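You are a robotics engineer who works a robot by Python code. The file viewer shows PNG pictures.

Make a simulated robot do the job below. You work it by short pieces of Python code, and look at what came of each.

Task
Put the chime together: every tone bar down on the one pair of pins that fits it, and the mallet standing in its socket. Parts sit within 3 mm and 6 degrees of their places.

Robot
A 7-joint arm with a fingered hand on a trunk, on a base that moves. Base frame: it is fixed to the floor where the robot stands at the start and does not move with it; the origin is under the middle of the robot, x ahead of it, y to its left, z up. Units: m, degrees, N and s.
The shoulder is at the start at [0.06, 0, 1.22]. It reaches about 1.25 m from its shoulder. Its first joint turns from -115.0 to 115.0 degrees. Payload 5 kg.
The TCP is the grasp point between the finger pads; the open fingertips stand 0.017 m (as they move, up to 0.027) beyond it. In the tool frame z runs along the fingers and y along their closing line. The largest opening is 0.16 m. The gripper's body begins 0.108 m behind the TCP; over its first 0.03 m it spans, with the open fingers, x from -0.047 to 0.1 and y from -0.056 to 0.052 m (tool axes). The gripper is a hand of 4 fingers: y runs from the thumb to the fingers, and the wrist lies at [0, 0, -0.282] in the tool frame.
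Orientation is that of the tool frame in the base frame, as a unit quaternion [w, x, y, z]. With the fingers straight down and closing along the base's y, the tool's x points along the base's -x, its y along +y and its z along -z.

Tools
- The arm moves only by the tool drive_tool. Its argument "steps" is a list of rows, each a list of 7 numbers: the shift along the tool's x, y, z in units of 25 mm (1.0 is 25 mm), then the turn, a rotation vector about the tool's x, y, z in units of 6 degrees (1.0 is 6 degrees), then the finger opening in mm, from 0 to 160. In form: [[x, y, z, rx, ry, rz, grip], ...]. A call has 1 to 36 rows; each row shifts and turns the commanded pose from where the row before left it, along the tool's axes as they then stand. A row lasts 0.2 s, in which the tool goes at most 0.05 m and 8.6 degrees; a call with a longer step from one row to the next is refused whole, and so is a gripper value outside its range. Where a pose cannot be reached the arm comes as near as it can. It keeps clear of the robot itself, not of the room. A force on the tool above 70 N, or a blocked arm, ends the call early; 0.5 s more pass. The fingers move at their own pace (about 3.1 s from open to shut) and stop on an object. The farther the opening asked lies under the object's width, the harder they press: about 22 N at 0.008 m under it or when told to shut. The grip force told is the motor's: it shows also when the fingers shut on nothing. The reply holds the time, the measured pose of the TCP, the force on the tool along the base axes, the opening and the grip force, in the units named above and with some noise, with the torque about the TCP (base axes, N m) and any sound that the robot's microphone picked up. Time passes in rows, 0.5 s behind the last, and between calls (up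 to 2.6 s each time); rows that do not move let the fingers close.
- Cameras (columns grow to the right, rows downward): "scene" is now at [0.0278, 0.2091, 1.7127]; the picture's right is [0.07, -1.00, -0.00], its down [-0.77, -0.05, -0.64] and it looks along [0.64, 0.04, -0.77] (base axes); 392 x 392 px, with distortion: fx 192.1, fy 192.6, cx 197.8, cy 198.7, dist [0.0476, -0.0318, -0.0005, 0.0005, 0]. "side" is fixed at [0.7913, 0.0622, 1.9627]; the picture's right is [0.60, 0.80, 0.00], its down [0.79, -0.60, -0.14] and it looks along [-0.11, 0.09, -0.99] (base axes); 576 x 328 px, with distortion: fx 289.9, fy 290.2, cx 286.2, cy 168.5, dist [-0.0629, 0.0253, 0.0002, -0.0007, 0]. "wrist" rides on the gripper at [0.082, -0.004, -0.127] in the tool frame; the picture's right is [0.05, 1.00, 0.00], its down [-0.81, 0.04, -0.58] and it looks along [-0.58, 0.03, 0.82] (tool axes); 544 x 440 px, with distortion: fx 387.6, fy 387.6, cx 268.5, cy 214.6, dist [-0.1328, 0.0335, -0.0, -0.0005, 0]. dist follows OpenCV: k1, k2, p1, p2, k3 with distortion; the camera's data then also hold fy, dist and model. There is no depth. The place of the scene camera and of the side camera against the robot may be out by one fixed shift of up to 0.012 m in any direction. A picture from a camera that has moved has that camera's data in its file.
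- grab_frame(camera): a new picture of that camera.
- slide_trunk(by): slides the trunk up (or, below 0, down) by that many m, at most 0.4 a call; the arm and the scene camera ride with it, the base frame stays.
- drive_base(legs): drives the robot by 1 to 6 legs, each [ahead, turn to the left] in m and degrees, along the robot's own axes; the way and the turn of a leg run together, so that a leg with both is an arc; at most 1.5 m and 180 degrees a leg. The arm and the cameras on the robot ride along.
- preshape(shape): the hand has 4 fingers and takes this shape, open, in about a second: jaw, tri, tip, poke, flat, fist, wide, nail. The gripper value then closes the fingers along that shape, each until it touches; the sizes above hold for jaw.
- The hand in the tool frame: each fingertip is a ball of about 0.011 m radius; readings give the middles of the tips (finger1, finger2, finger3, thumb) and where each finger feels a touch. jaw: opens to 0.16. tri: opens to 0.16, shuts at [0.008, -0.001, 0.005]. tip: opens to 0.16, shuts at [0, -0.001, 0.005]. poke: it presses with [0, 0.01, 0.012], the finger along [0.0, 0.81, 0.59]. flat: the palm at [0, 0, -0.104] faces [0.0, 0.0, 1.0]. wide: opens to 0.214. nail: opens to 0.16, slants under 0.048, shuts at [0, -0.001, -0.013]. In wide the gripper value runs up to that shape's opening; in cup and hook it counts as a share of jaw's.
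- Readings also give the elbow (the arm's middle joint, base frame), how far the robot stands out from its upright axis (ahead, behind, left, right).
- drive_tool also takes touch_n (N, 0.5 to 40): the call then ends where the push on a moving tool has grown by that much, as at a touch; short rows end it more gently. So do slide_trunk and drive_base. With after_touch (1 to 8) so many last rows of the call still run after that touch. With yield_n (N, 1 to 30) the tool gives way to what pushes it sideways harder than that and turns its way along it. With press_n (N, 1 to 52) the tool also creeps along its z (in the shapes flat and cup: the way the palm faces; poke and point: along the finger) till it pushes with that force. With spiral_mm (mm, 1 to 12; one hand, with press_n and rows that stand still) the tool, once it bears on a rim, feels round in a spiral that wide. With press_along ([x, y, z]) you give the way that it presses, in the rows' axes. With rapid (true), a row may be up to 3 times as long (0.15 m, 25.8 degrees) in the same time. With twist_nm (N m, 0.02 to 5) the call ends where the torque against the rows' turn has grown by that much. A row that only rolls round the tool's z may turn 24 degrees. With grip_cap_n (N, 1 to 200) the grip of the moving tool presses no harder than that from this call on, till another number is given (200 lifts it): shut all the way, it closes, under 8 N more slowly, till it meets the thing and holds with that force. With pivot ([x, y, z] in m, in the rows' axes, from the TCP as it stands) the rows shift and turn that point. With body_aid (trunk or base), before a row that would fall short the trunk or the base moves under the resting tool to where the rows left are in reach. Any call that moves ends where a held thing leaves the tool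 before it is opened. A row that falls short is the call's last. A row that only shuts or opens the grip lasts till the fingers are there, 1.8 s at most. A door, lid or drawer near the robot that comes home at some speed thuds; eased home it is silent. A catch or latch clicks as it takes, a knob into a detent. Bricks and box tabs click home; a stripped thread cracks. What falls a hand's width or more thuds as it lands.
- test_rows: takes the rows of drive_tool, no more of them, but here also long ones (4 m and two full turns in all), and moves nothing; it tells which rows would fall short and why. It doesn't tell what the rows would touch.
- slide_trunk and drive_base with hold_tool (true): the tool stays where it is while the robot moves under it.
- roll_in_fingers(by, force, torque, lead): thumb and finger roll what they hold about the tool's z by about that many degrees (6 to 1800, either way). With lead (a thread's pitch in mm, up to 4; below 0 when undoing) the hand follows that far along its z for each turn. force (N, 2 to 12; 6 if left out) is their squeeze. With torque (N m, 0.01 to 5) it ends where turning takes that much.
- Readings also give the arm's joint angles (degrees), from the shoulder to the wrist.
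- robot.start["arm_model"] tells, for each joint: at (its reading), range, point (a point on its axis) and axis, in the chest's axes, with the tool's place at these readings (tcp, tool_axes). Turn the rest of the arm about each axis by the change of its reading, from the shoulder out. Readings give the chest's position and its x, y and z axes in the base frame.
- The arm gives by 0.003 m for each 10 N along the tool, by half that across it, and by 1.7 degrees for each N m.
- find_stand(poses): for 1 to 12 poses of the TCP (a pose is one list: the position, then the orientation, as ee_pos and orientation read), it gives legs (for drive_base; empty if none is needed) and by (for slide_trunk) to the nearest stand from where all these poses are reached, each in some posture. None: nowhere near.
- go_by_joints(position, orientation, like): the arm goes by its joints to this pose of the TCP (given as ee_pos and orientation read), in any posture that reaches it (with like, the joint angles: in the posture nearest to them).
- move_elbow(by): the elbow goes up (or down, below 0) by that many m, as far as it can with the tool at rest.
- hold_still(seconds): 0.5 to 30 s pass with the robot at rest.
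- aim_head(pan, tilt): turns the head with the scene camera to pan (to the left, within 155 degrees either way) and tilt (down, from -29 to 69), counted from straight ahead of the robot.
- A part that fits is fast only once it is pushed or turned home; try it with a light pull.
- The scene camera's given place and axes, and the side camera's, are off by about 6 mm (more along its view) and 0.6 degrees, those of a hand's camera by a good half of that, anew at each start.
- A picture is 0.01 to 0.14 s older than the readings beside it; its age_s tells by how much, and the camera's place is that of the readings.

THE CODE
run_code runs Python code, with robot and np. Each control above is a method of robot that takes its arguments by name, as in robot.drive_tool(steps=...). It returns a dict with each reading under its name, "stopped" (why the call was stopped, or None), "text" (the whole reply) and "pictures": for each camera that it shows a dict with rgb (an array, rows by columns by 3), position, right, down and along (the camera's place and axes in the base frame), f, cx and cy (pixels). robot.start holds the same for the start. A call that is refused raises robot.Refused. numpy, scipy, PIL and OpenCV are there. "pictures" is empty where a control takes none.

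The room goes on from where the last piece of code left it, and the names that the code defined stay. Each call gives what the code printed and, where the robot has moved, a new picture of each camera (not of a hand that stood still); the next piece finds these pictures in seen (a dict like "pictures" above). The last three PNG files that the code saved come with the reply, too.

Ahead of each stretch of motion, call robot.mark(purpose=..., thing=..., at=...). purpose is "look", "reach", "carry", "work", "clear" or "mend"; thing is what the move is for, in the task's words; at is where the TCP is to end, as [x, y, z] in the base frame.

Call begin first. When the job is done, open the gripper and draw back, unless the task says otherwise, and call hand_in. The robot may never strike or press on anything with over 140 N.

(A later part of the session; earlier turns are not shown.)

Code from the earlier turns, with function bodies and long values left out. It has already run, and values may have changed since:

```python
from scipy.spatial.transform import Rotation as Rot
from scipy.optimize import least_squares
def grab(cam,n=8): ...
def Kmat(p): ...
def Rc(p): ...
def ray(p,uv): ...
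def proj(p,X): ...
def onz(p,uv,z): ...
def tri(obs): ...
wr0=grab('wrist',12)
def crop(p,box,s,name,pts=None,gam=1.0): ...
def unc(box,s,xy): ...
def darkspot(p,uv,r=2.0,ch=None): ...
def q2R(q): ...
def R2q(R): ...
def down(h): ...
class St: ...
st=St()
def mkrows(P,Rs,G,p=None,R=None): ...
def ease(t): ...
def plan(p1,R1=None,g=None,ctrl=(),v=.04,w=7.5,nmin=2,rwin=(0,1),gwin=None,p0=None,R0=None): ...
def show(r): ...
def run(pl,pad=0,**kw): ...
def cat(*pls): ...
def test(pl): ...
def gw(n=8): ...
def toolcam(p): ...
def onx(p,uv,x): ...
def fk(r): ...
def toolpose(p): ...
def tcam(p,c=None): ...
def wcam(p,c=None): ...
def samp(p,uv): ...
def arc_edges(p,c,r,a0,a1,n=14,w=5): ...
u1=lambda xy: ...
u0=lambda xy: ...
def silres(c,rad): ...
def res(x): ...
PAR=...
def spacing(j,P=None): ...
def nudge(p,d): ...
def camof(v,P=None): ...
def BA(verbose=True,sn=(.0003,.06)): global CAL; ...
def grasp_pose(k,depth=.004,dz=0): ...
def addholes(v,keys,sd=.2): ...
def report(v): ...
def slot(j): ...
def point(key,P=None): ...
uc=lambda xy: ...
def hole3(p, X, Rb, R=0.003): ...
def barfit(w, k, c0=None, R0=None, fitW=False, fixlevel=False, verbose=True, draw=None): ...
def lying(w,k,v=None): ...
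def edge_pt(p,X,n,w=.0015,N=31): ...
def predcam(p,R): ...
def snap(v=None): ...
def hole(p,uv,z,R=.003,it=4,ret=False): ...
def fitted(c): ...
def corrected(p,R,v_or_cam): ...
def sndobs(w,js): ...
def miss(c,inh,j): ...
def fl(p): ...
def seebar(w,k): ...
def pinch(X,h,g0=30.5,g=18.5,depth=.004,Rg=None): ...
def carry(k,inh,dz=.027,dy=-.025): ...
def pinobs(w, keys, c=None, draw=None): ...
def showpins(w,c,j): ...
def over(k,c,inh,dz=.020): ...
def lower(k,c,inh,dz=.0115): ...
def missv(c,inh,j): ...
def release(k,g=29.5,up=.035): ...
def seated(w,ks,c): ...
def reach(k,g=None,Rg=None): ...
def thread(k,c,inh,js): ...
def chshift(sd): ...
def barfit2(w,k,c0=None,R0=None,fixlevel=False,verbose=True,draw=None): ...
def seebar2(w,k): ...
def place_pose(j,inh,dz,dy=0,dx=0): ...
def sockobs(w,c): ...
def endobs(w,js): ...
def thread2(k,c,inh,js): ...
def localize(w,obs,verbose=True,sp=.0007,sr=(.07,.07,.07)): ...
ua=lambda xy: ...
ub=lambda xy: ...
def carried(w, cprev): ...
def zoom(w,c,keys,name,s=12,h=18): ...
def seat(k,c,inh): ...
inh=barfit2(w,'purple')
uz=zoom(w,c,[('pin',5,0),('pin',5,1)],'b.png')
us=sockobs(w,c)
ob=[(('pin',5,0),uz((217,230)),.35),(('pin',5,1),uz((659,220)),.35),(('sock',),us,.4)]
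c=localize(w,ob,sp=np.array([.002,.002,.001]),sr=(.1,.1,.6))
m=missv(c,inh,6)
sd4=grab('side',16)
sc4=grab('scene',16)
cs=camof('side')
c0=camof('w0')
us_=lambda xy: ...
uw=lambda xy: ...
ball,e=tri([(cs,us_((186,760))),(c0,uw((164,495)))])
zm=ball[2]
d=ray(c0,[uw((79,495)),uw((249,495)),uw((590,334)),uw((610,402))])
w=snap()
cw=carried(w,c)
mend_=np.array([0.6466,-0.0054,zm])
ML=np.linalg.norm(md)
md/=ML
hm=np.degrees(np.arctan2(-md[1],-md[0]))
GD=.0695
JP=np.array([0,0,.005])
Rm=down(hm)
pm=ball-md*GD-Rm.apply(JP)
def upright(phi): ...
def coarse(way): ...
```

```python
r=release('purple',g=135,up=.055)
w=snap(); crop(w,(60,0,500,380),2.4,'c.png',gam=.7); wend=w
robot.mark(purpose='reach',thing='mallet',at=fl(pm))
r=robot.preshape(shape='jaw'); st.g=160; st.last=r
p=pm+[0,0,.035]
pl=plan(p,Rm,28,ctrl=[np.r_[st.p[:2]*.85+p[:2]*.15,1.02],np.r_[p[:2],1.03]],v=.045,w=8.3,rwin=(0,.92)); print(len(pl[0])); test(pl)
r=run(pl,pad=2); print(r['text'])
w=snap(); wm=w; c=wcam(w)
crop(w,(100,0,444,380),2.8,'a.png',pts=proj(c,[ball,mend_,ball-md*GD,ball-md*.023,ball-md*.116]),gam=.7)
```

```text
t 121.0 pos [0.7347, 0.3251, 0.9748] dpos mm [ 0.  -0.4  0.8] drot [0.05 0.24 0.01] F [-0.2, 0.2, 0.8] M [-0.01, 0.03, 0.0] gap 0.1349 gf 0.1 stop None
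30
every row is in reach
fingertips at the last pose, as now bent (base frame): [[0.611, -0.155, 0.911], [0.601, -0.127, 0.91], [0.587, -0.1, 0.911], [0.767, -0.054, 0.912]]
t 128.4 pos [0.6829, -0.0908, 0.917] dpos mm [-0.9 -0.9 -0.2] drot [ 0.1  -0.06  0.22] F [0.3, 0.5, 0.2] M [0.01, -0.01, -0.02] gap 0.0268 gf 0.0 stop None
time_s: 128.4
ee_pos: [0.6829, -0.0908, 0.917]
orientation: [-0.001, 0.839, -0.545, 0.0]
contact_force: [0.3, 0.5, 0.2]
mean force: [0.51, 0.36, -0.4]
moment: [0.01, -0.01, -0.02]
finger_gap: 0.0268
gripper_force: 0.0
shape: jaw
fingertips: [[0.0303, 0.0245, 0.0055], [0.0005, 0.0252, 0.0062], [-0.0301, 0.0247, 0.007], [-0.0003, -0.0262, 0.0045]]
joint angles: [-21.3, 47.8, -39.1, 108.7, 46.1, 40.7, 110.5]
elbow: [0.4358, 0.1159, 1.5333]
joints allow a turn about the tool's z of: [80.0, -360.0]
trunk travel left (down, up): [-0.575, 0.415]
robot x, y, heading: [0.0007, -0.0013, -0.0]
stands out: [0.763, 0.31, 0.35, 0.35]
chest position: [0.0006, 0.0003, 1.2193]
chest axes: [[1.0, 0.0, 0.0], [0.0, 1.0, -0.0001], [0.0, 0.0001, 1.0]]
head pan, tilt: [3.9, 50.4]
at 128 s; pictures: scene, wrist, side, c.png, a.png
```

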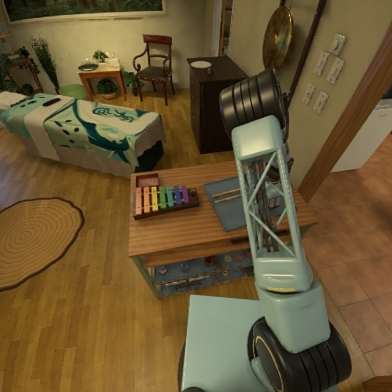

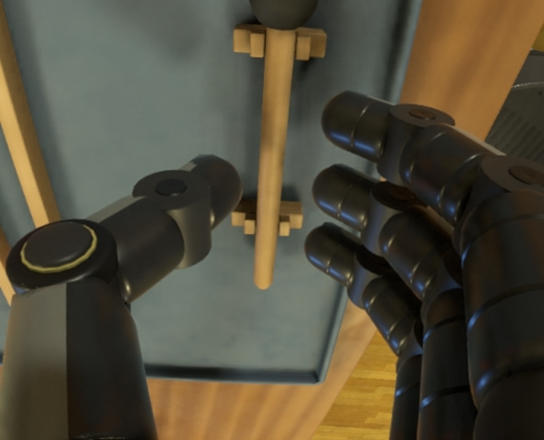

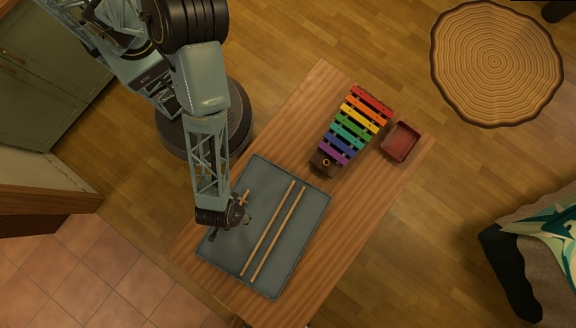

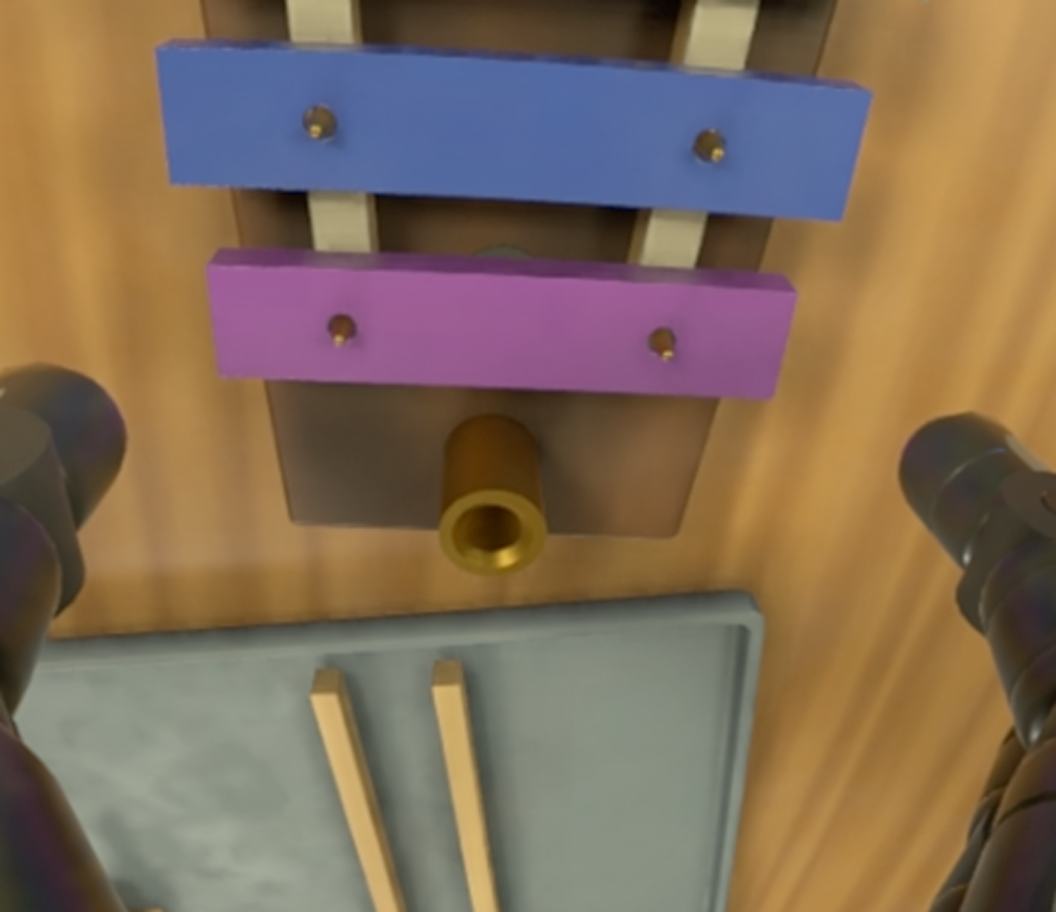

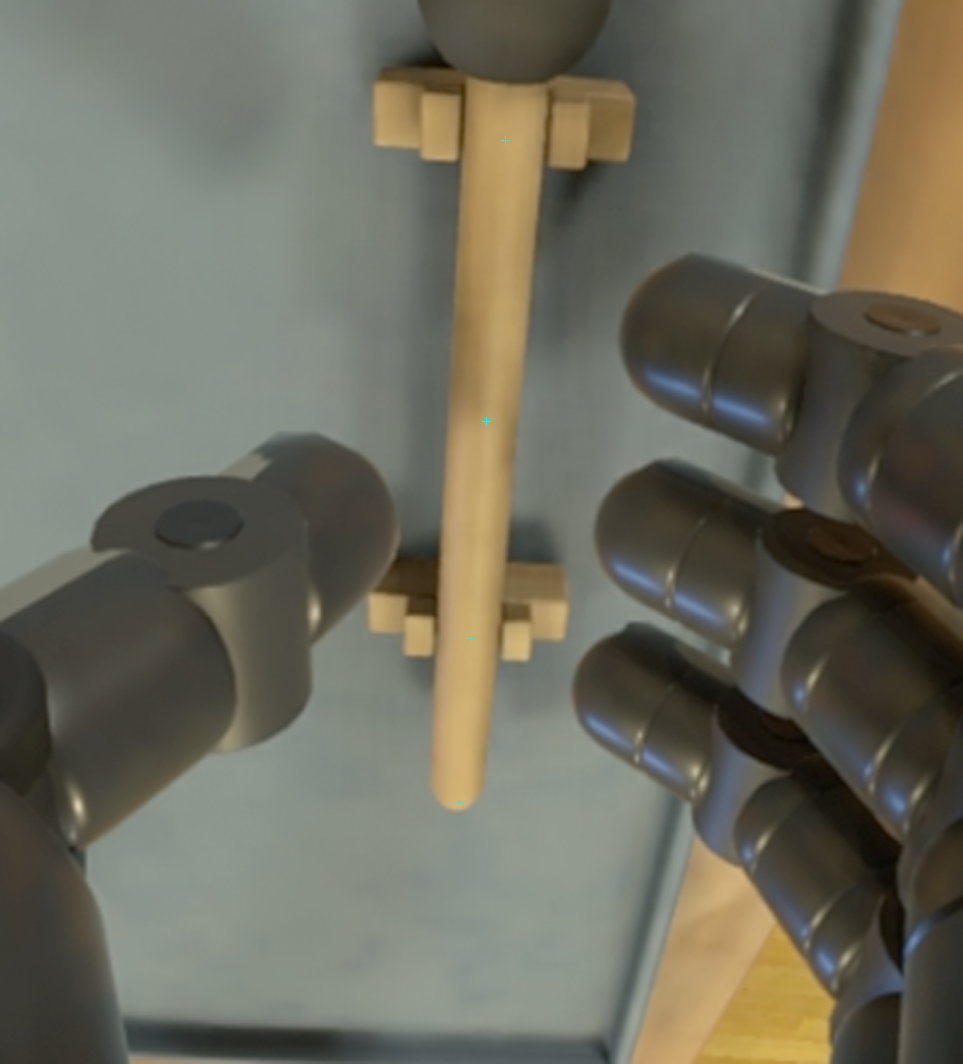

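```python
tcw=tcam(w); um=lambda xy:unc((100,0),2.8,xy)
def shaftfit(w,x0=None,xs=None,zprior=(.040,.002),pitch=0.3,rad=None,draw=None):
    # axis: y=y0+a*x, z=z0+b*x in the tool frame
    cam=tcam(w); x=np.array([0,0,zprior[0],0,.0055]) if x0 is None else np.array(x0,float)
    for wd in(.003,.0015,.001):
        E=[]
        for xx in xs:
            P=np.array([xx,x[0]+x[1]*xx,x[2]+x[3]*xx]); d=np.array([1,x[1],x[3]]); n=np.cross(P-cam['position'],d); n/=np.linalg.norm(n)
            for sg in(-1,1):
                u,cn=edge_pt(cam,P+sg*n*x[4],sg*n,wd)
                if cn>25 and 3<u[1]<436: E.append(u)
        D=ray(cam,E)
        def res(x):
            d=np.array([1,x[1],x[3]]); n=np.cross(D,d); n/=np.linalg.norm(n,axis=1)[:,None]
            dist=abs(n@(np.array([0,x[0],x[2]])-cam['position']))
            return np.r_[(dist-x[4])/.00012,(x[2]-zprior[0])/zprior[1],x[3]/np.radians(pitch),(x[4]-(rad or .0055))/(.00005 if rad else .001)]
        o=least_squares(res,x,loss='cauchy',x_scale=.001); x=o.x
    print('y0,z0 mm',(x[[0,2]]*1e3).round(2),'yaw,pitch',np.degrees(x[[1,3]]).round(2),'dia',(2e3*x[4]).round(2),'rms',np.sqrt((o.fun**2).mean()).round(2),len(E))
    if draw: crop(w,(190,0,380,400),2.6,draw,pts=E,gam=.7)
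    return x
xs=np.r_[np.linspace(.035,-.025,12),np.linspace(-.06,-.08,5)]
sf=shaftfit(w,xs=xs,zprior=(.040,.0003),draw='a.png')
sf2=shaftfit(w,xs=xs,zprior=(.040,.0003),pitch=5)
print('rest1 top',onz(tcw,[um((378,82)),um((378,146)),um((632,96)),um((629,160))],.0455))
print('rest2 top',onz(tcw,[um((372,593)),um((372,631)),um((567,601)),um((564,639))],.0455))
for zl in(.036,.038,.040): print('lips',zl,onz(tcw,[um((424,93)),um((422,159)),um((406,615)),um((405,654))],zl)[:,:2].ravel())
print('end',onz(tcw,[um((458,811))],.0385))
```

```text
y0,z0 mm [-1.43 40.  ] yaw,pitch [ 0.23 -2.37] dia 11.3 rms 1.34 34
y0,z0 mm [-1.4 40. ] yaw,pitch [-0.09 -7.18] dia 11.24 rms 0.36 34
rest1 top [[ 0.0529 -0.0202  0.0455]
 [ 0.0435 -0.0201  0.0455]
 [ 0.0531  0.0179  0.0455]
 [ 0.0436  0.0186  0.0455]]
rest2 top [[-0.0404 -0.0207  0.0455]
 [-0.0497 -0.0207  0.0455]
 [-0.0403  0.0174  0.0455]
 [-0.0497  0.0177  0.0455]]
lips 0.036 [ 0.0533 -0.013   0.0441 -0.013  -0.0384 -0.0137 -0.0477 -0.0137]
lips 0.038 [ 0.053  -0.013   0.0436 -0.013  -0.0399 -0.0138 -0.0492 -0.0138]
lips 0.04 [ 0.0526 -0.0131  0.0431 -0.0131 -0.0413 -0.0138 -0.0508 -0.0139]
end [[-0.0929 -0.0016  0.0385]]
at 128 s; pictures: a.png
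```

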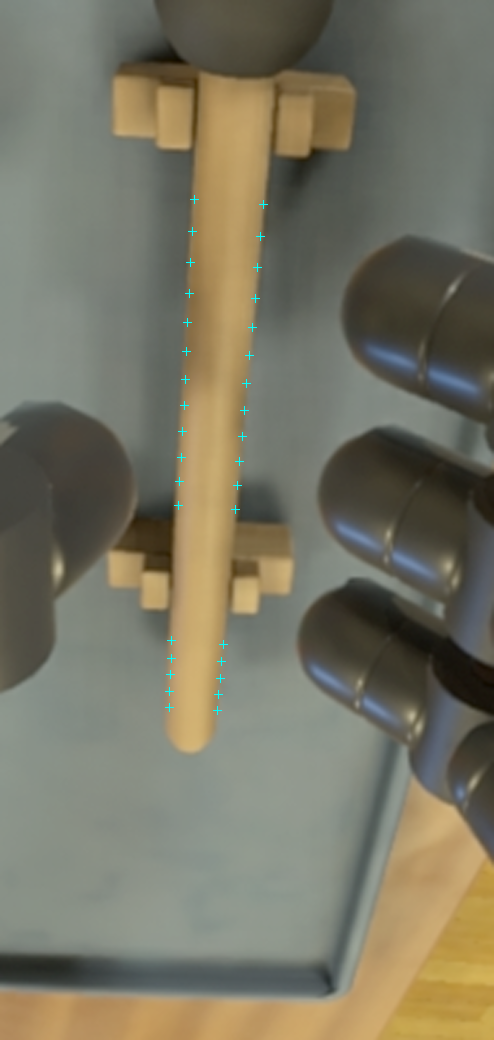

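```python
def profile(w,x,xs):
    cam=tcam(w); out=[]
    for xx in xs:
        P=np.array([xx,x[0]+x[1]*xx,x[2]+x[3]*xx]); d=np.array([1,x[1],x[3]]); n=np.cross(P-cam['position'],d); n/=np.linalg.norm(n); t=[]
        for sg in(-1,1):
            u,cn=edge_pt(cam,P+sg*n*x[4],sg*n,.0015); r_=ray(cam,u)[0]; v=P-cam['position']; t.append((r_*np.linalg.norm(v)-v)@n)
        out.append([xx*1e3,(t[1]-t[0])*1e3,(t[0]+t[1])*500])
    return np.array(out)
print(profile(w,[-.0014,0,.040,0,.0055],np.r_[np.arange(.052,-.03,-.006),np.arange(-.054,-.091,-.004)]).round(2))
crop(w,(235,200,295,300),10,'a.png',gam=.9)
```

```text
[[ 52.    10.77   0.4 ]
 [ 46.    10.55   0.49]
 [ 40.    11.49   0.17]
 [ 34.    11.36   0.08]
 [ 28.    11.4    0.03]
 [ 22.    11.49  -0.04]
 [ 16.    11.42  -0.01]
 [ 10.    11.33  -0.08]
 [  4.    11.31  -0.1 ]
 [ -2.    11.13  -0.12]
 [ -8.    11.11  -0.16]
 [-14.    11.12  -0.18]
 [-20.    11.33  -0.22]
 [-26.    11.39  -0.22]
 [-54.    11.14  -0.32]
 [-58.    11.15  -0.35]
 [-62.    11.02  -0.25]
 [-66.    10.93  -0.27]
 [-70.    11.01  -0.26]
 [-74.    10.88  -0.29]
 [-78.    10.89  -0.24]
 [-82.    10.89  -0.27]
 [-86.    10.9   -0.27]
 [-90.    10.21  -0.25]]
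at 128 s; pictures: a.png
```

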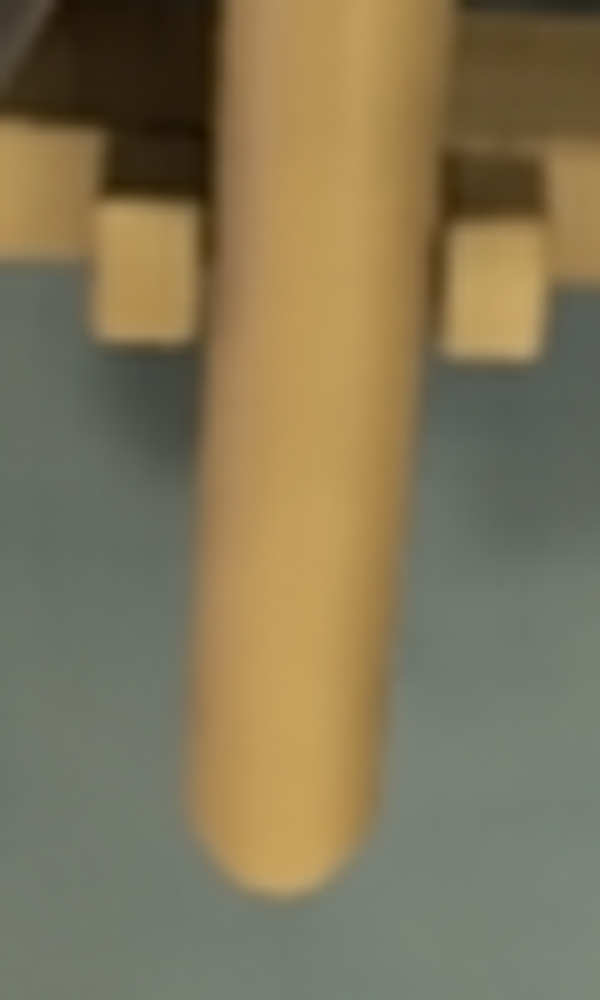

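```python
cm=wcam(w); t_,R_=toolpose(w)
for a,b in(((281,405),(568,134.5)),((880,222),(516.5,640))):
    X,e=tri([(c0,uw(a)),(cm,um(b))]); print('lip',X,e,R_.inv().apply(X-t_))
# ball from its outline here and at the start
Eb=arc_edges(w,proj(cm,ball)[0],34,20,160,n=20,w=6); Eb=Eb[(Eb[:,1]>2)&(abs(Eb[:,0]-281)>16)]
E0=arc_edges(wr0,uw((164,495)),10.6,60,290,n=20,w=3)
def rb(x):
    return np.r_[[(np.linalg.norm(np.cross(ray(cc,E),x[:3]-cc['position']),axis=1)-x[3])/s for cc,E,s in((cm,Eb,.0002),)][0],(np.linalg.norm(np.cross(ray(c0,E0),x[:3]-c0['position']),axis=1)-x[3])/.0005,(proj(cs,x[:3])[0]-us_((186,760)))/.2]
o=least_squares(rb,np.r_[ball,.013],loss='soft_l1',x_scale=.001); print('ball',o.x,R_.inv().apply(o.x[:3]-t_),np.sqrt((o.fun**2).mean()))
print((t_-st.p)*1e3)
# shaft axis from edges in both views
crop(w,(230,0,330,70),8,'a.png',pts=Eb,gam=.7)
```

```text
lip [ 0.6947 -0.1376  0.8768] [array([ 0.29, -0.04]), array([ 0.12, -0.87])] [0.0481 0.0084 0.0407]
lip [ 0.657  -0.0512  0.8774] [array([0.16, 0.06]), array([ 0.16, -0.32])] [-0.0462  0.0078  0.0402]
ball [ 0.7116 -0.1525  0.8771  0.0139] [ 0.0685 -0.001   0.0403] 0.6469308385590681
[-0.9001 -0.4297  0.3358]
at 128 s; pictures: a.png
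```

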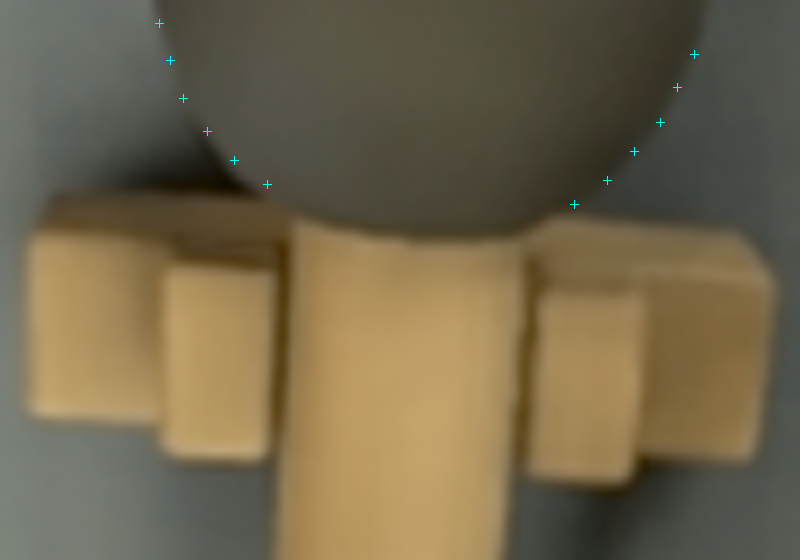

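```python
JP=np.array([0,-.0004,.005])
X=st.p+st.R.apply([.0008,-.0014,.0403]); R=st.R*Rot.from_euler('z',.2,degrees=True); p=X-R.apply(JP)
pl=cat(plan(p,R,st.g,v=.01),([p]*2,[R]*2,[st.g,2]))
r=run(pl,pad=1,grip_cap_n=16); print(r['text'])
w=snap(); wg=w
sfg=shaftfit(w,x0=[0,0,.005,0,.0056],xs=np.r_[.042,.015,-.015,-.016,np.linspace(-.058,-.085,8)],zprior=(.005,.0003),pitch=.05,draw='b.png')
crop(w,(100,0,444,380),2.8,'a.png',gam=.7)
```

```text
t 131.2 pos [0.6841, -0.0927, 0.8811] dpos mm [-0.9 -2.5 -0.8] drot [ 0.1  -0.06 -0.05] F [0.8, 0.6, 0.3] M [-0.01, 0.04, 0.01] gap 0.0077 gf 16.0 stop None
time_s: 131.2
ee_pos: [0.6841, -0.0927, 0.8811]
orientation: [-0.001, 0.836, -0.548, 0.0]
contact_force: [0.8, 0.6, 0.3]
mean force: [-0.24, -0.04, 0.3]
moment: [-0.01, 0.04, 0.01]
finger_gap: 0.0077
gripper_force: 16.0
shape: jaw
fingertips: [[0.0293, 0.0139, 0.0053], [-0.0009, 0.0142, 0.0054], [-0.0291, 0.0133, 0.0058], [-0.0003, -0.0159, 0.0038]]
touch: [[0.0305, 0.0052, 0.006], [0.0003, 0.0055, 0.0062], [-0.03, 0.0036, 0.006], [0.0, -0.0073, 0.004]]
joint angles: [-20.1, 51.1, -37.4, 108.2, 49.4, 38.7, 108.4]
elbow: [0.4565, 0.1153, 1.5069]
joints allow a turn about the tool's z of: [80.0, -360.0]
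trunk travel left (down, up): [-0.575, 0.415]
robot x, y, heading: [0.0007, -0.0013, -0.0]
stands out: [0.758, 0.31, 0.35, 0.35]
chest position: [0.0007, 0.0003, 1.2195]
chest axes: [[1.0, 0.0, -0.0001], [0.0, 1.0, -0.0001], [0.0001, 0.0001, 1.0]]
head pan, tilt: [3.9, 50.4]
y0,z0 mm [-0.85  5.  ] yaw,pitch [ 0.57 -0.  ] dia 10.72 rms 0.75 24
at 131 s; pictures: scene, wrist, side, b.png, a.png
```

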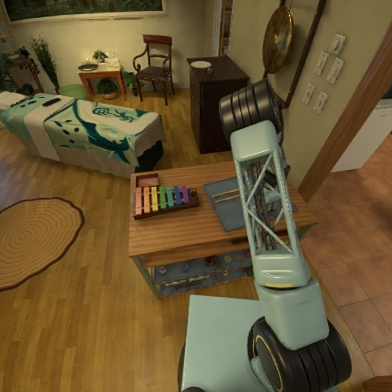

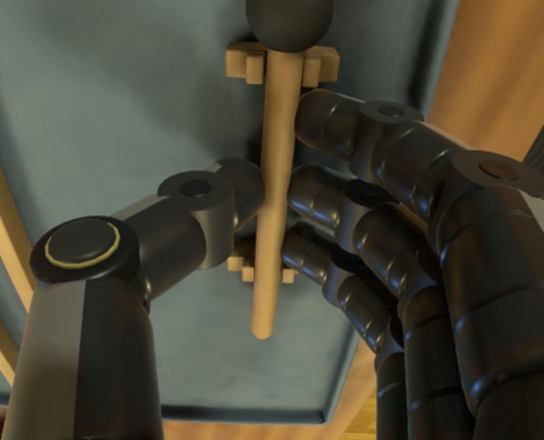

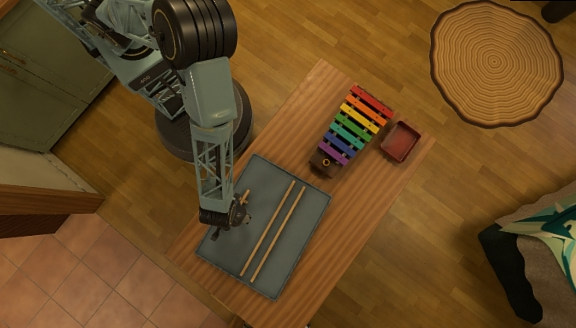

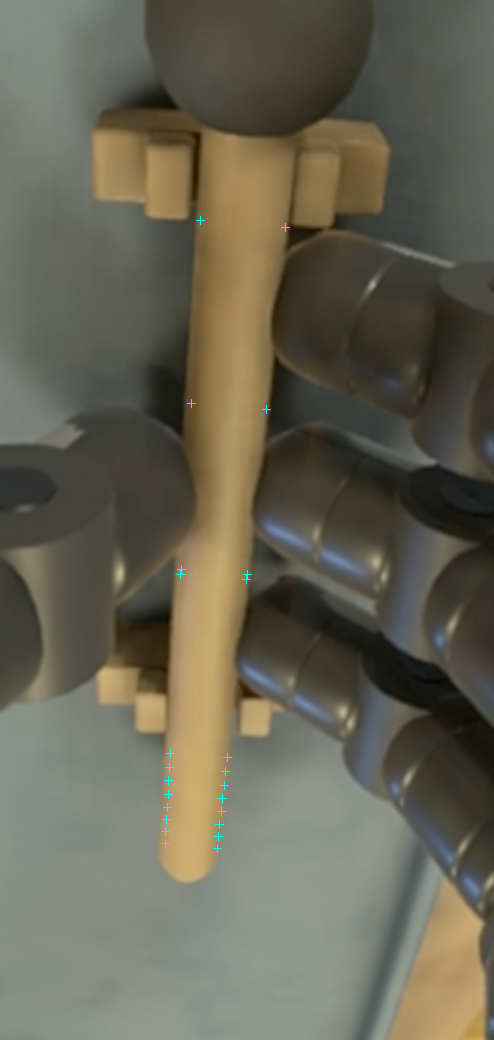

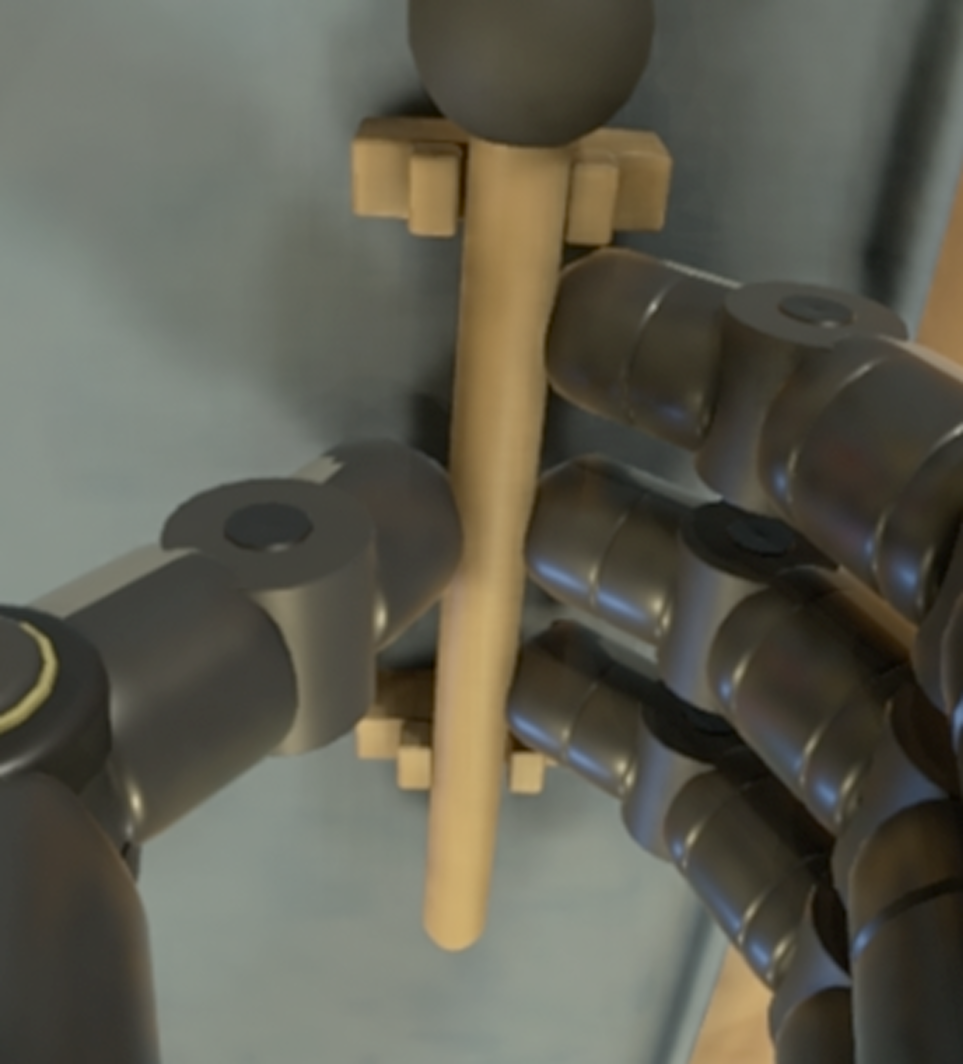

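```python
END=np.array([-.094,-.0018,.005])
Ru=upright(15)*Rot.from_euler('z',-.5,degrees=True)
ph=PAR['sock']+[0,0,.022]-Ru.apply(END)
p0=st.p.copy(); up=([p0+[0,0,.006],p0+[0,0,.02]],[st.R]*2,[st.g]*2)
pl=cat(up,plan(ph,Ru,ctrl=[p0+[0,0,.19],ph+[0,-.06,.07]],p0=up[0][-1],v=.035,w=7,rwin=(.08,.92)))
print(len(pl[0])); test(pl)
for p,R in list(zip(*pl[:2]))[::2]: print(p.round(3),'end',(p+R.apply(END)).round(3),'wrist',(p+R.apply([0,0,-.282])).round(3))
```

```text
28
every row is in reach
fingertips at the last pose, as now bent (base frame): [[0.749, 0.265, 1.074], [0.749, 0.265, 1.044], [0.749, 0.265, 1.014], [0.739, 0.293, 1.044]]
[ 0.685 -0.09   0.888] end [ 0.649 -0.003  0.883] wrist [ 0.685 -0.09   1.17 ]
[ 0.685 -0.09   0.909] end [ 0.649 -0.003  0.904] wrist [ 0.685 -0.09   1.191]
[ 0.686 -0.087  0.932] end [ 0.648 -0.001  0.924] wrist [ 0.678 -0.083  1.213]
[ 0.687 -0.077  0.96 ] end [0.645 0.006 0.946] wrist [ 0.653 -0.062  1.24 ]
[ 0.691 -0.056  0.991] end [0.644 0.021 0.965] wrist [ 0.62  -0.029  1.262]
[ 0.696 -0.025  1.019] end [0.646 0.044 0.98 ] wrist [0.581 0.011 1.273]
[0.703 0.013 1.042] end [0.652 0.073 0.989] wrist [0.54  0.053 1.269]
[0.71  0.057 1.059] end [0.663 0.104 0.993] wrist [0.505 0.09  1.249]
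[0.718 0.102 1.07 ] end [0.678 0.137 0.992] wrist [0.478 0.12  1.217]
[0.725 0.146 1.076] end [0.696 0.17  0.99 ] wrist [0.462 0.143 1.179]
[0.731 0.188 1.076] end [0.714 0.202 0.985] wrist [0.457 0.161 1.138]
[0.736 0.224 1.071] end [0.729 0.232 0.978] wrist [0.46  0.174 1.1  ]
[0.739 0.253 1.062] end [0.741 0.257 0.968] wrist [0.465 0.186 1.068]
[0.74  0.272 1.05 ] end [0.745 0.274 0.956] wrist [0.468 0.199 1.05 ]
at 131 s; pictures: scene, wrist, side
```

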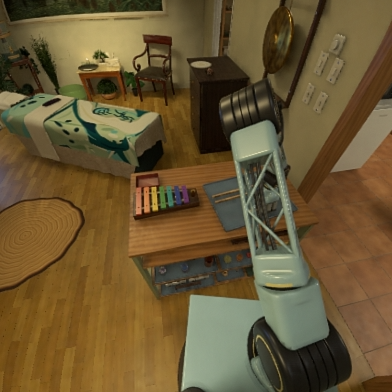

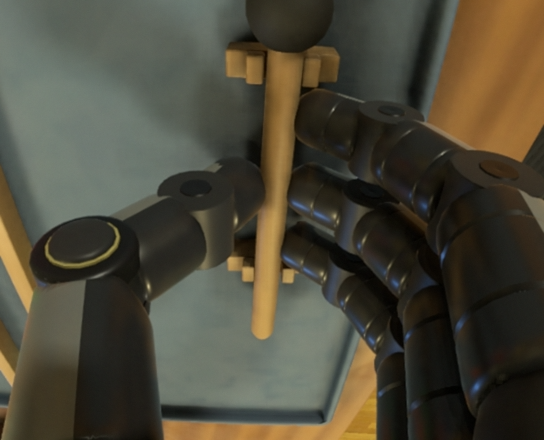

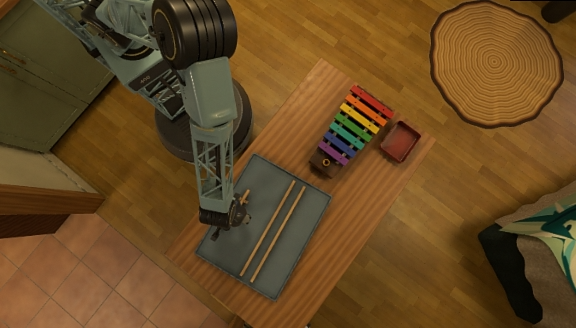

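```python
robot.mark(purpose='carry',thing='mallet',at=fl(ph-[0,0,.057]))
r=run(pl,pad=2); print(r['text'])
w=snap(); wh=w; c=wcam(w)
crop(w,(100,0,444,440),2.5,'a.png',pts=list(proj(c,[PAR['sock']+.0124*np.array([np.cos(a),np.sin(a),0]) for a in np.linspace(0,6.28,13)]))+list(proj(c,[point(('pin',j,i)) for j in(5,6) for i in(0,1)])),gam=.7)
crop(w,(225,305,305,405),10,'b.png',gam=.7)
sc5=grab('scene',12); crop(sc5,(160,150,230,220),14,'c.png',gam=.7)
```

```text
t 137.5 pos [0.739, 0.2765, 1.0452] dpos mm [-1.3 -0.7  0.6] drot [-0.24  0.03  0.03] F [0.6, 0.4, -0.2] M [-0.01, -0.02, 0.01] gap 0.0065 gf 15.7 stop None
time_s: 137.5
ee_pos: [0.739, 0.2765, 1.0452]
orientation: [-0.088, 0.701, 0.097, 0.701]
contact_force: [0.6, 0.4, -0.2]
mean force: [-0.09, 0.33, -0.27]
moment: [-0.01, -0.02, 0.01]
finger_gap: 0.0065
gripper_force: 15.7
shape: jaw
fingertips: [[0.0293, 0.0139, 0.0053], [-0.0009, 0.0142, 0.0054], [-0.0291, 0.0133, 0.0058], [-0.0003, -0.0159, 0.0038]]
touch: [[0.03, 0.0059, 0.0061], [-0.0004, 0.005, 0.005], [-0.0303, 0.0053, 0.0059], [-0.0005, -0.0063, 0.0049]]
joint angles: [-26.8, 50.4, -0.3, 129.6, 11.5, -90.0, 89.6]
elbow: [0.4281, 0.1861, 1.5045]
joints allow a turn about the tool's z of: [170.0, -260.0]
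trunk travel left (down, up): [-0.575, 0.415]
robot x, y, heading: [0.0007, -0.0013, -0.0]
stands out: [0.763, 0.31, 0.35, 0.35]
chest position: [0.0005, 0.0, 1.2204]
chest axes: [[1.0, 0.0, -0.0001], [0.0, 1.0, -0.0003], [0.0001, 0.0003, 1.0]]
head pan, tilt: [3.9, 50.4]
at 138 s; pictures: scene, wrist, side, a.png, b.png, c.png
```

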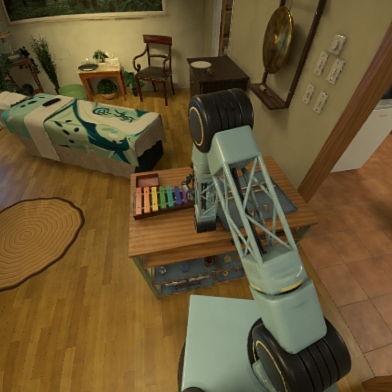

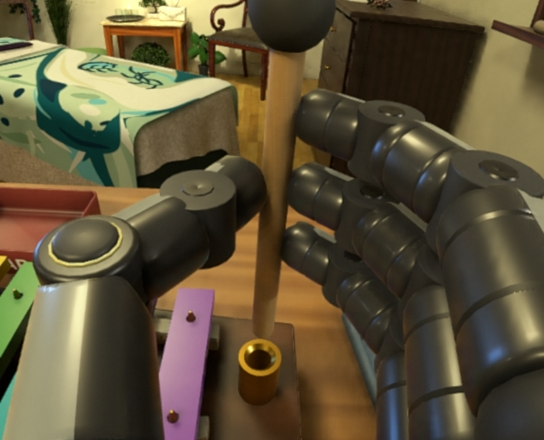

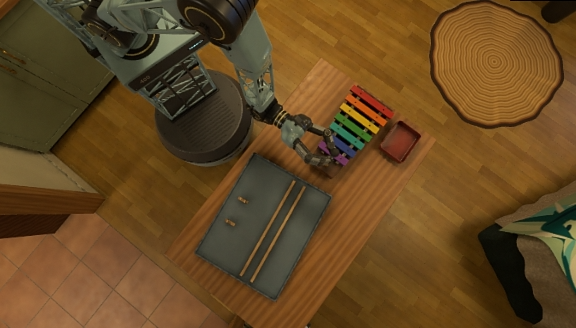

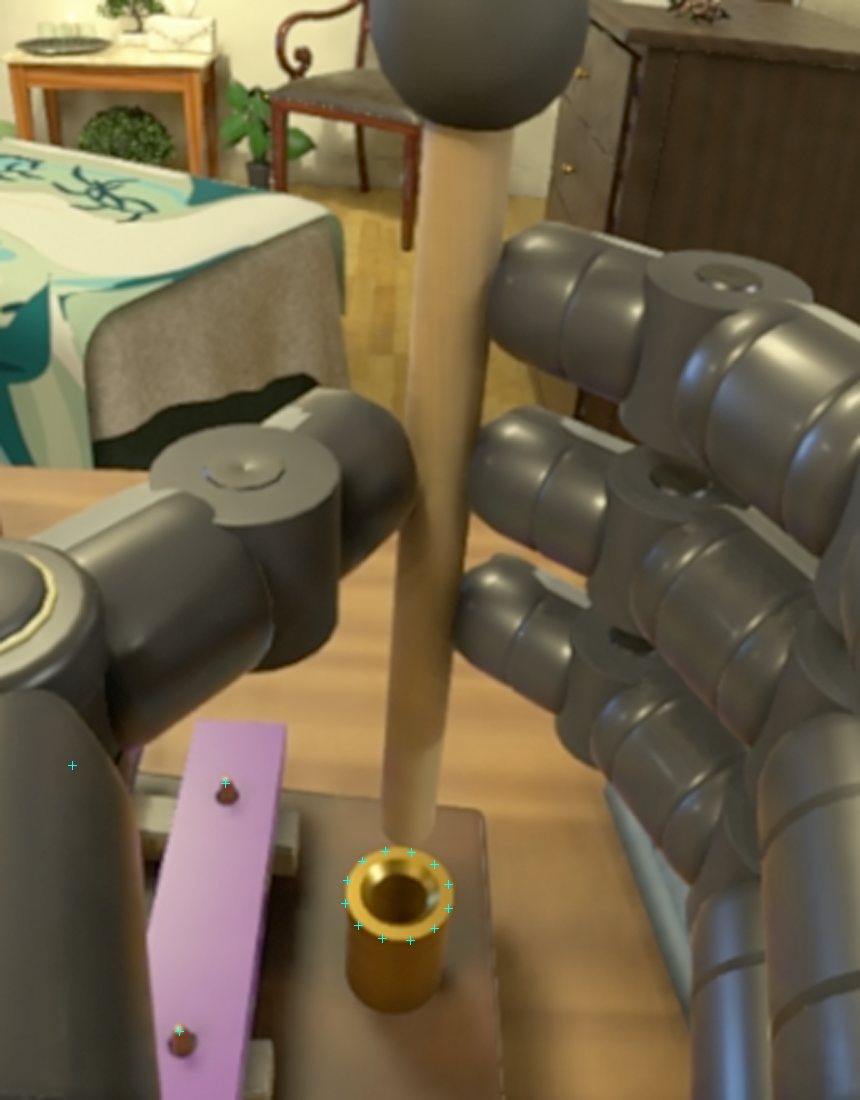

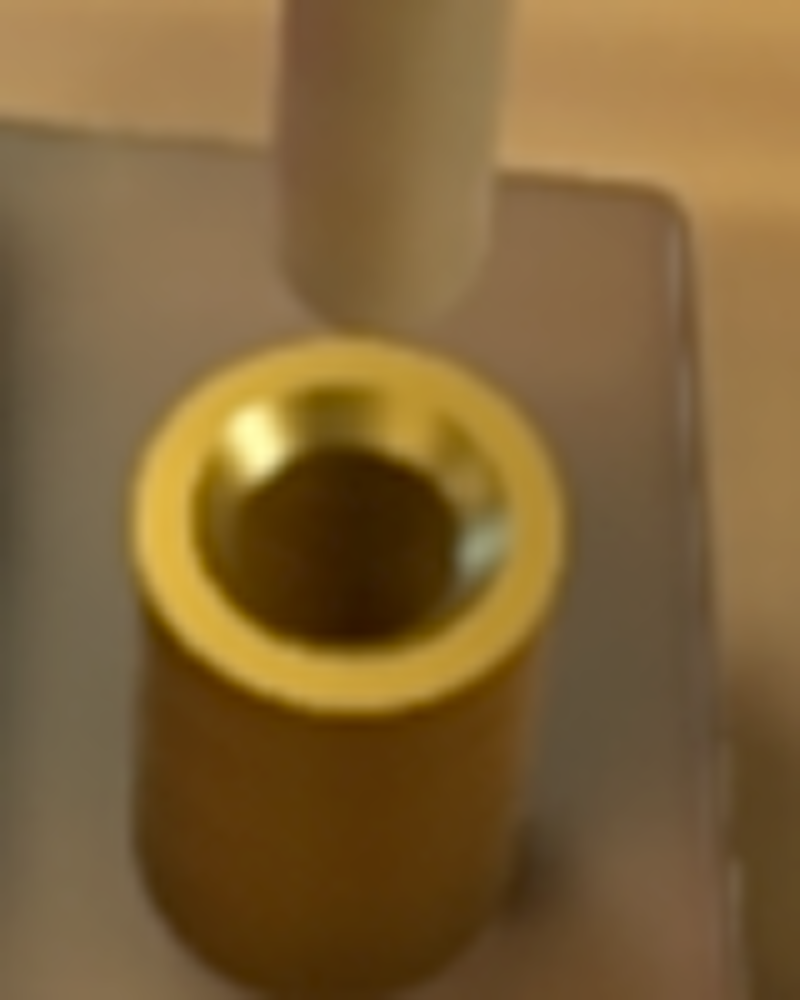

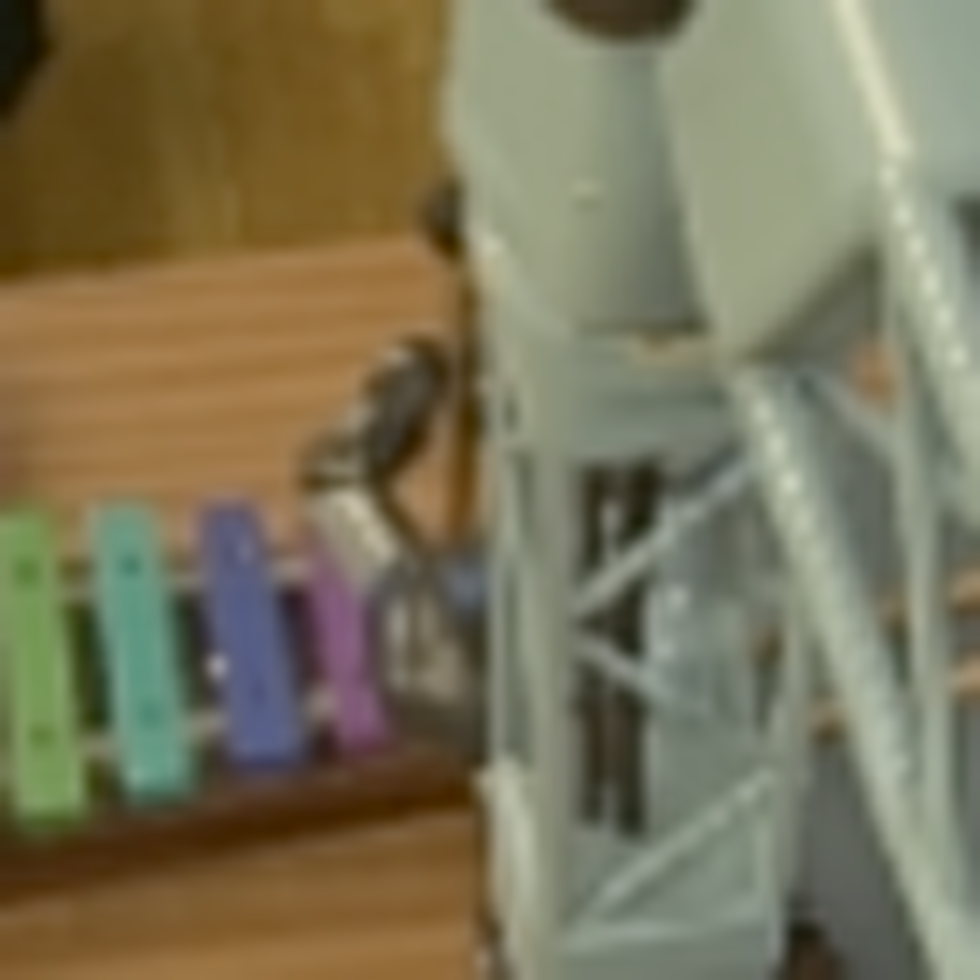

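```python
sfh=shaftfit(w,x0=[0,0,.005,0,.0056],xs=np.r_[.044,.042,.015,.014,-.015,-.016,np.linspace(-.045,-.075,8)],zprior=(.005,.0003),pitch=.05,draw='b.png')
ub=lambda xy:unc((225,305),10,xy)
us=ub((349,525)); up_=hole(c,us,PAR['sock'][2],R=.0093,ret=True); print(us,up_)
ua=lambda xy:unc((100,0),2.5,xy)
cs5=localize(w,[(('sock',),us,.25),(('pin',6,0),ua((181,1031)),.8),(('pin',6,1),ua((226,782)),.8)],sp=np.array([.002,.002,.001]),sr=(.15,.15,.4))
t,R=fitted(cs5); print((t-st.p)*1e3,np.degrees((R*st.R.inv()).as_rotvec()))
END=np.array([-.094,sfh[0]-.094*sfh[1],.005])
print('end - socket mm',(t+R.apply(END)-PAR['sock'])*1e3,'axis',R.apply([1,sfh[1],0]))
# ball centre in hand, now and at the grasp
for ww in (wg,w):
    q=tcam(ww); Eb=arc_edges(ww,(290,9),44,-5,185,n=30,w=6); Eb=Eb[(Eb[:,1]>2)&(abs(Eb[:,0]-286)>22)]
    o=least_squares(lambda x:(np.linalg.norm(np.cross(ray(q,Eb),x-q['position']),axis=1)-.014)/.0002,[.068,0,.005],loss='cauchy',x_scale=.001); print('ball',o.x,np.sqrt((o.fun**2).mean()))
print(proj(tcam(w),END+[0,0,-.0055]),ub((385,330)))
```

```text
y0,z0 mm [-0.66  5.  ] yaw,pitch [ 0.91 -0.  ] dia 11.59 rms 1.05 25
[259.45 357.05] (array([259.4428, 356.098 ]), np.float64(0.009360704387456563))
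nudge [-0.02  0.65 -0.28] [ 0.01  0.02 -0.07] res [[-0.04, 0.01], [-0.0, -0.16], [0.38, 0.13]]
[-1.0442 -0.4757  0.1544] [-0.0961 -0.1333  0.0841]
end - socket mm [-0.9209 -0.2844 22.1578] axis [-0.0005 -0.0052  1.0001]
ball [ 0.0665 -0.0002  0.0082] 0.6635675758709574
ball [0.0668 0.0005 0.0084] 3.7004683964637013
[[261.2879 343.639 ]] [263.05 337.55]
at 138 s; pictures: b.png
```

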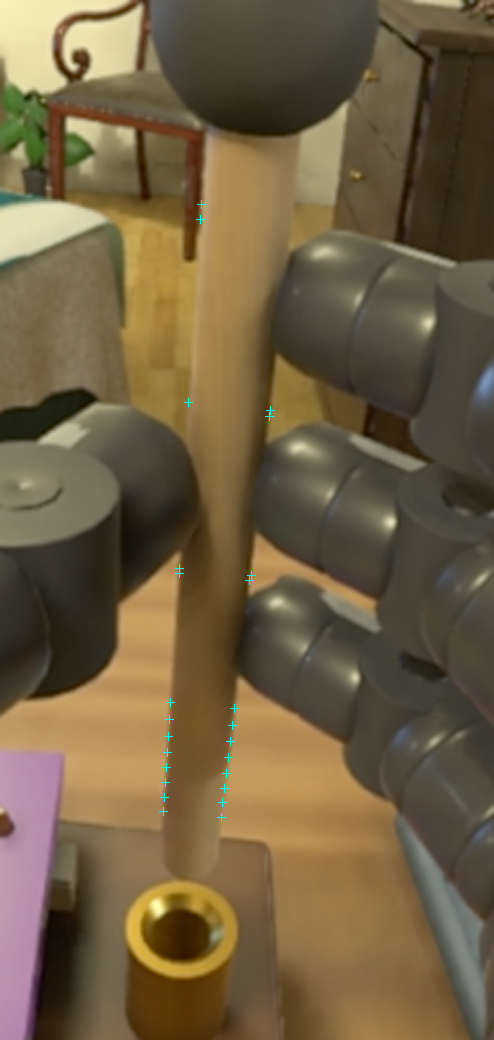

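```python
END=np.array([-.094,-.0015,.005])
d=PAR['sock']-(t+R.apply(END)); print(d)
p1=st.p+np.r_[d[:2],-.016]; p2=st.p+np.r_[d[:2],d[2]-.038]
n=9; pl=cat(plan(p1,v=.006),([p1+(p2-p1)*(i+1)/n for i in range(n)],[st.R]*n,[st.g]*n))
zstart=st.p[2]; 
r=run(pl,touch_n=4,pad=2); print(r['text'])
w=snap(); c=wcam(w); t2,R2=toolpose(w); print('end z',(t2+R2.apply(END)), 'sunk below top',PAR['sock'][2]-(t2+R2.apply(END))[2])
crop(w,(100,0,444,440),2.5,'a.png',gam=.7)
```

```text
[ 0.0008  0.0009 -0.0222]
t 141.1 pos [0.74, 0.2779, 0.9858] dpos mm [-1.1 -0.2  1.3] drot [-0.08  0.06  0.03] F [-0.8, 0.3, 0.7] M [0.0, 0.02, -0.01] gap 0.0066 gf 16.5 stop stopped in row 15: the force on the tool changed by as much as was asked; the commanded pose now lies on the row's line, as far along as the tool got
time_s: 141.1
ee_pos: [0.74, 0.2779, 0.9858]
orientation: [-0.089, 0.701, 0.096, 0.701]
contact_force: [-0.8, 0.3, 0.7]
mean force: [0.51, 0.07, 2.95]
moment: [0.0, 0.02, -0.01]
finger_gap: 0.0066
gripper_force: 16.5
shape: jaw
fingertips: [[0.0306, 0.0137, 0.0062], [-0.0009, 0.0142, 0.0054], [-0.0301, 0.0138, 0.0079], [-0.0003, -0.0159, 0.0038]]
touch: [[0.03, 0.004, 0.0057], [-0.0002, 0.005, 0.0065], [-0.0298, 0.0056, 0.0054], [0.0, -0.0077, 0.0051]]
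joint angles: [-26.8, 57.9, -0.2, 126.2, 11.6, -94.0, 90.4]
elbow: [0.4566, 0.1989, 1.4489]
joints allow a turn about the tool's z of: [160.0, -240.0]
trunk travel left (down, up): [-0.575, 0.415]
robot x, y, heading: [0.0007, -0.0013, -0.0]
stands out: [0.764, 0.31, 0.35, 0.35]
chest position: [0.0004, -0.0001, 1.2203]
chest axes: [[1.0, 0.0, 0.0], [0.0, 1.0, -0.0002], [0.0, 0.0002, 1.0]]
head pan, tilt: [3.9, 50.4]
stopped in row 15: the force on the tool changed by as much as was asked; the commanded pose now lies on the row's line, as far along as the tool got
time_s: 141.1
ee_pos: [0.74, 0.2779, 0.9858]
orientation: [-0.089, 0.701, 0.096, 0.701]
contact_force: [-0.8, 0.3, 0.7]
mean force: [0.51, 0.07, 2.95]
moment: [0.0, 0.02, -0.01]
finger_gap: 0.0066
gripper_force: 16.5
shape: jaw
fingertips: [[0.0306, 0.0137, 0.0062], [-0.0009, 0.0142, 0.0054], [-0.0301, 0.0138, 0.0079], [-0.0003, -0.0159, 0.0038]]
touch: [[0.03, 0.004, 0.0057], [-0.0002, 0.005, 0.0065], [-0.0298, 0.0056, 0.0054], [0.0, -0.0077, 0.0051]]
joint angles: [-26.8, 57.9, -0.2, 126.2, 11.6, -94.0, 90.4]
elbow: [0.4566, 0.1989, 1.4489]
joints allow a turn about the tool's z of: [160.0, -240.0]
trunk travel left (down, up): [-0.575, 0.415]
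robot x, y, heading: [0.0007, -0.0013, -0.0]
stands out: [0.764, 0.31, 0.35, 0.35]
chest position: [0.0004, -0.0001, 1.2203]
chest axes: [[1.0, 0.0, 0.0], [0.0, 1.0, -0.0002], [0.0, 0.0002, 1.0]]
head pan, tilt: [3.9, 50.4]
stopped in row 15: the force on the tool changed by as much as was asked; the commanded pose now lies on the row's line, as far along as the tool got
end z [0.7442 0.2791 0.8927] sunk below top 0.03590462761626423
at 141 s; pictures: scene, wrist, side, a.png
```

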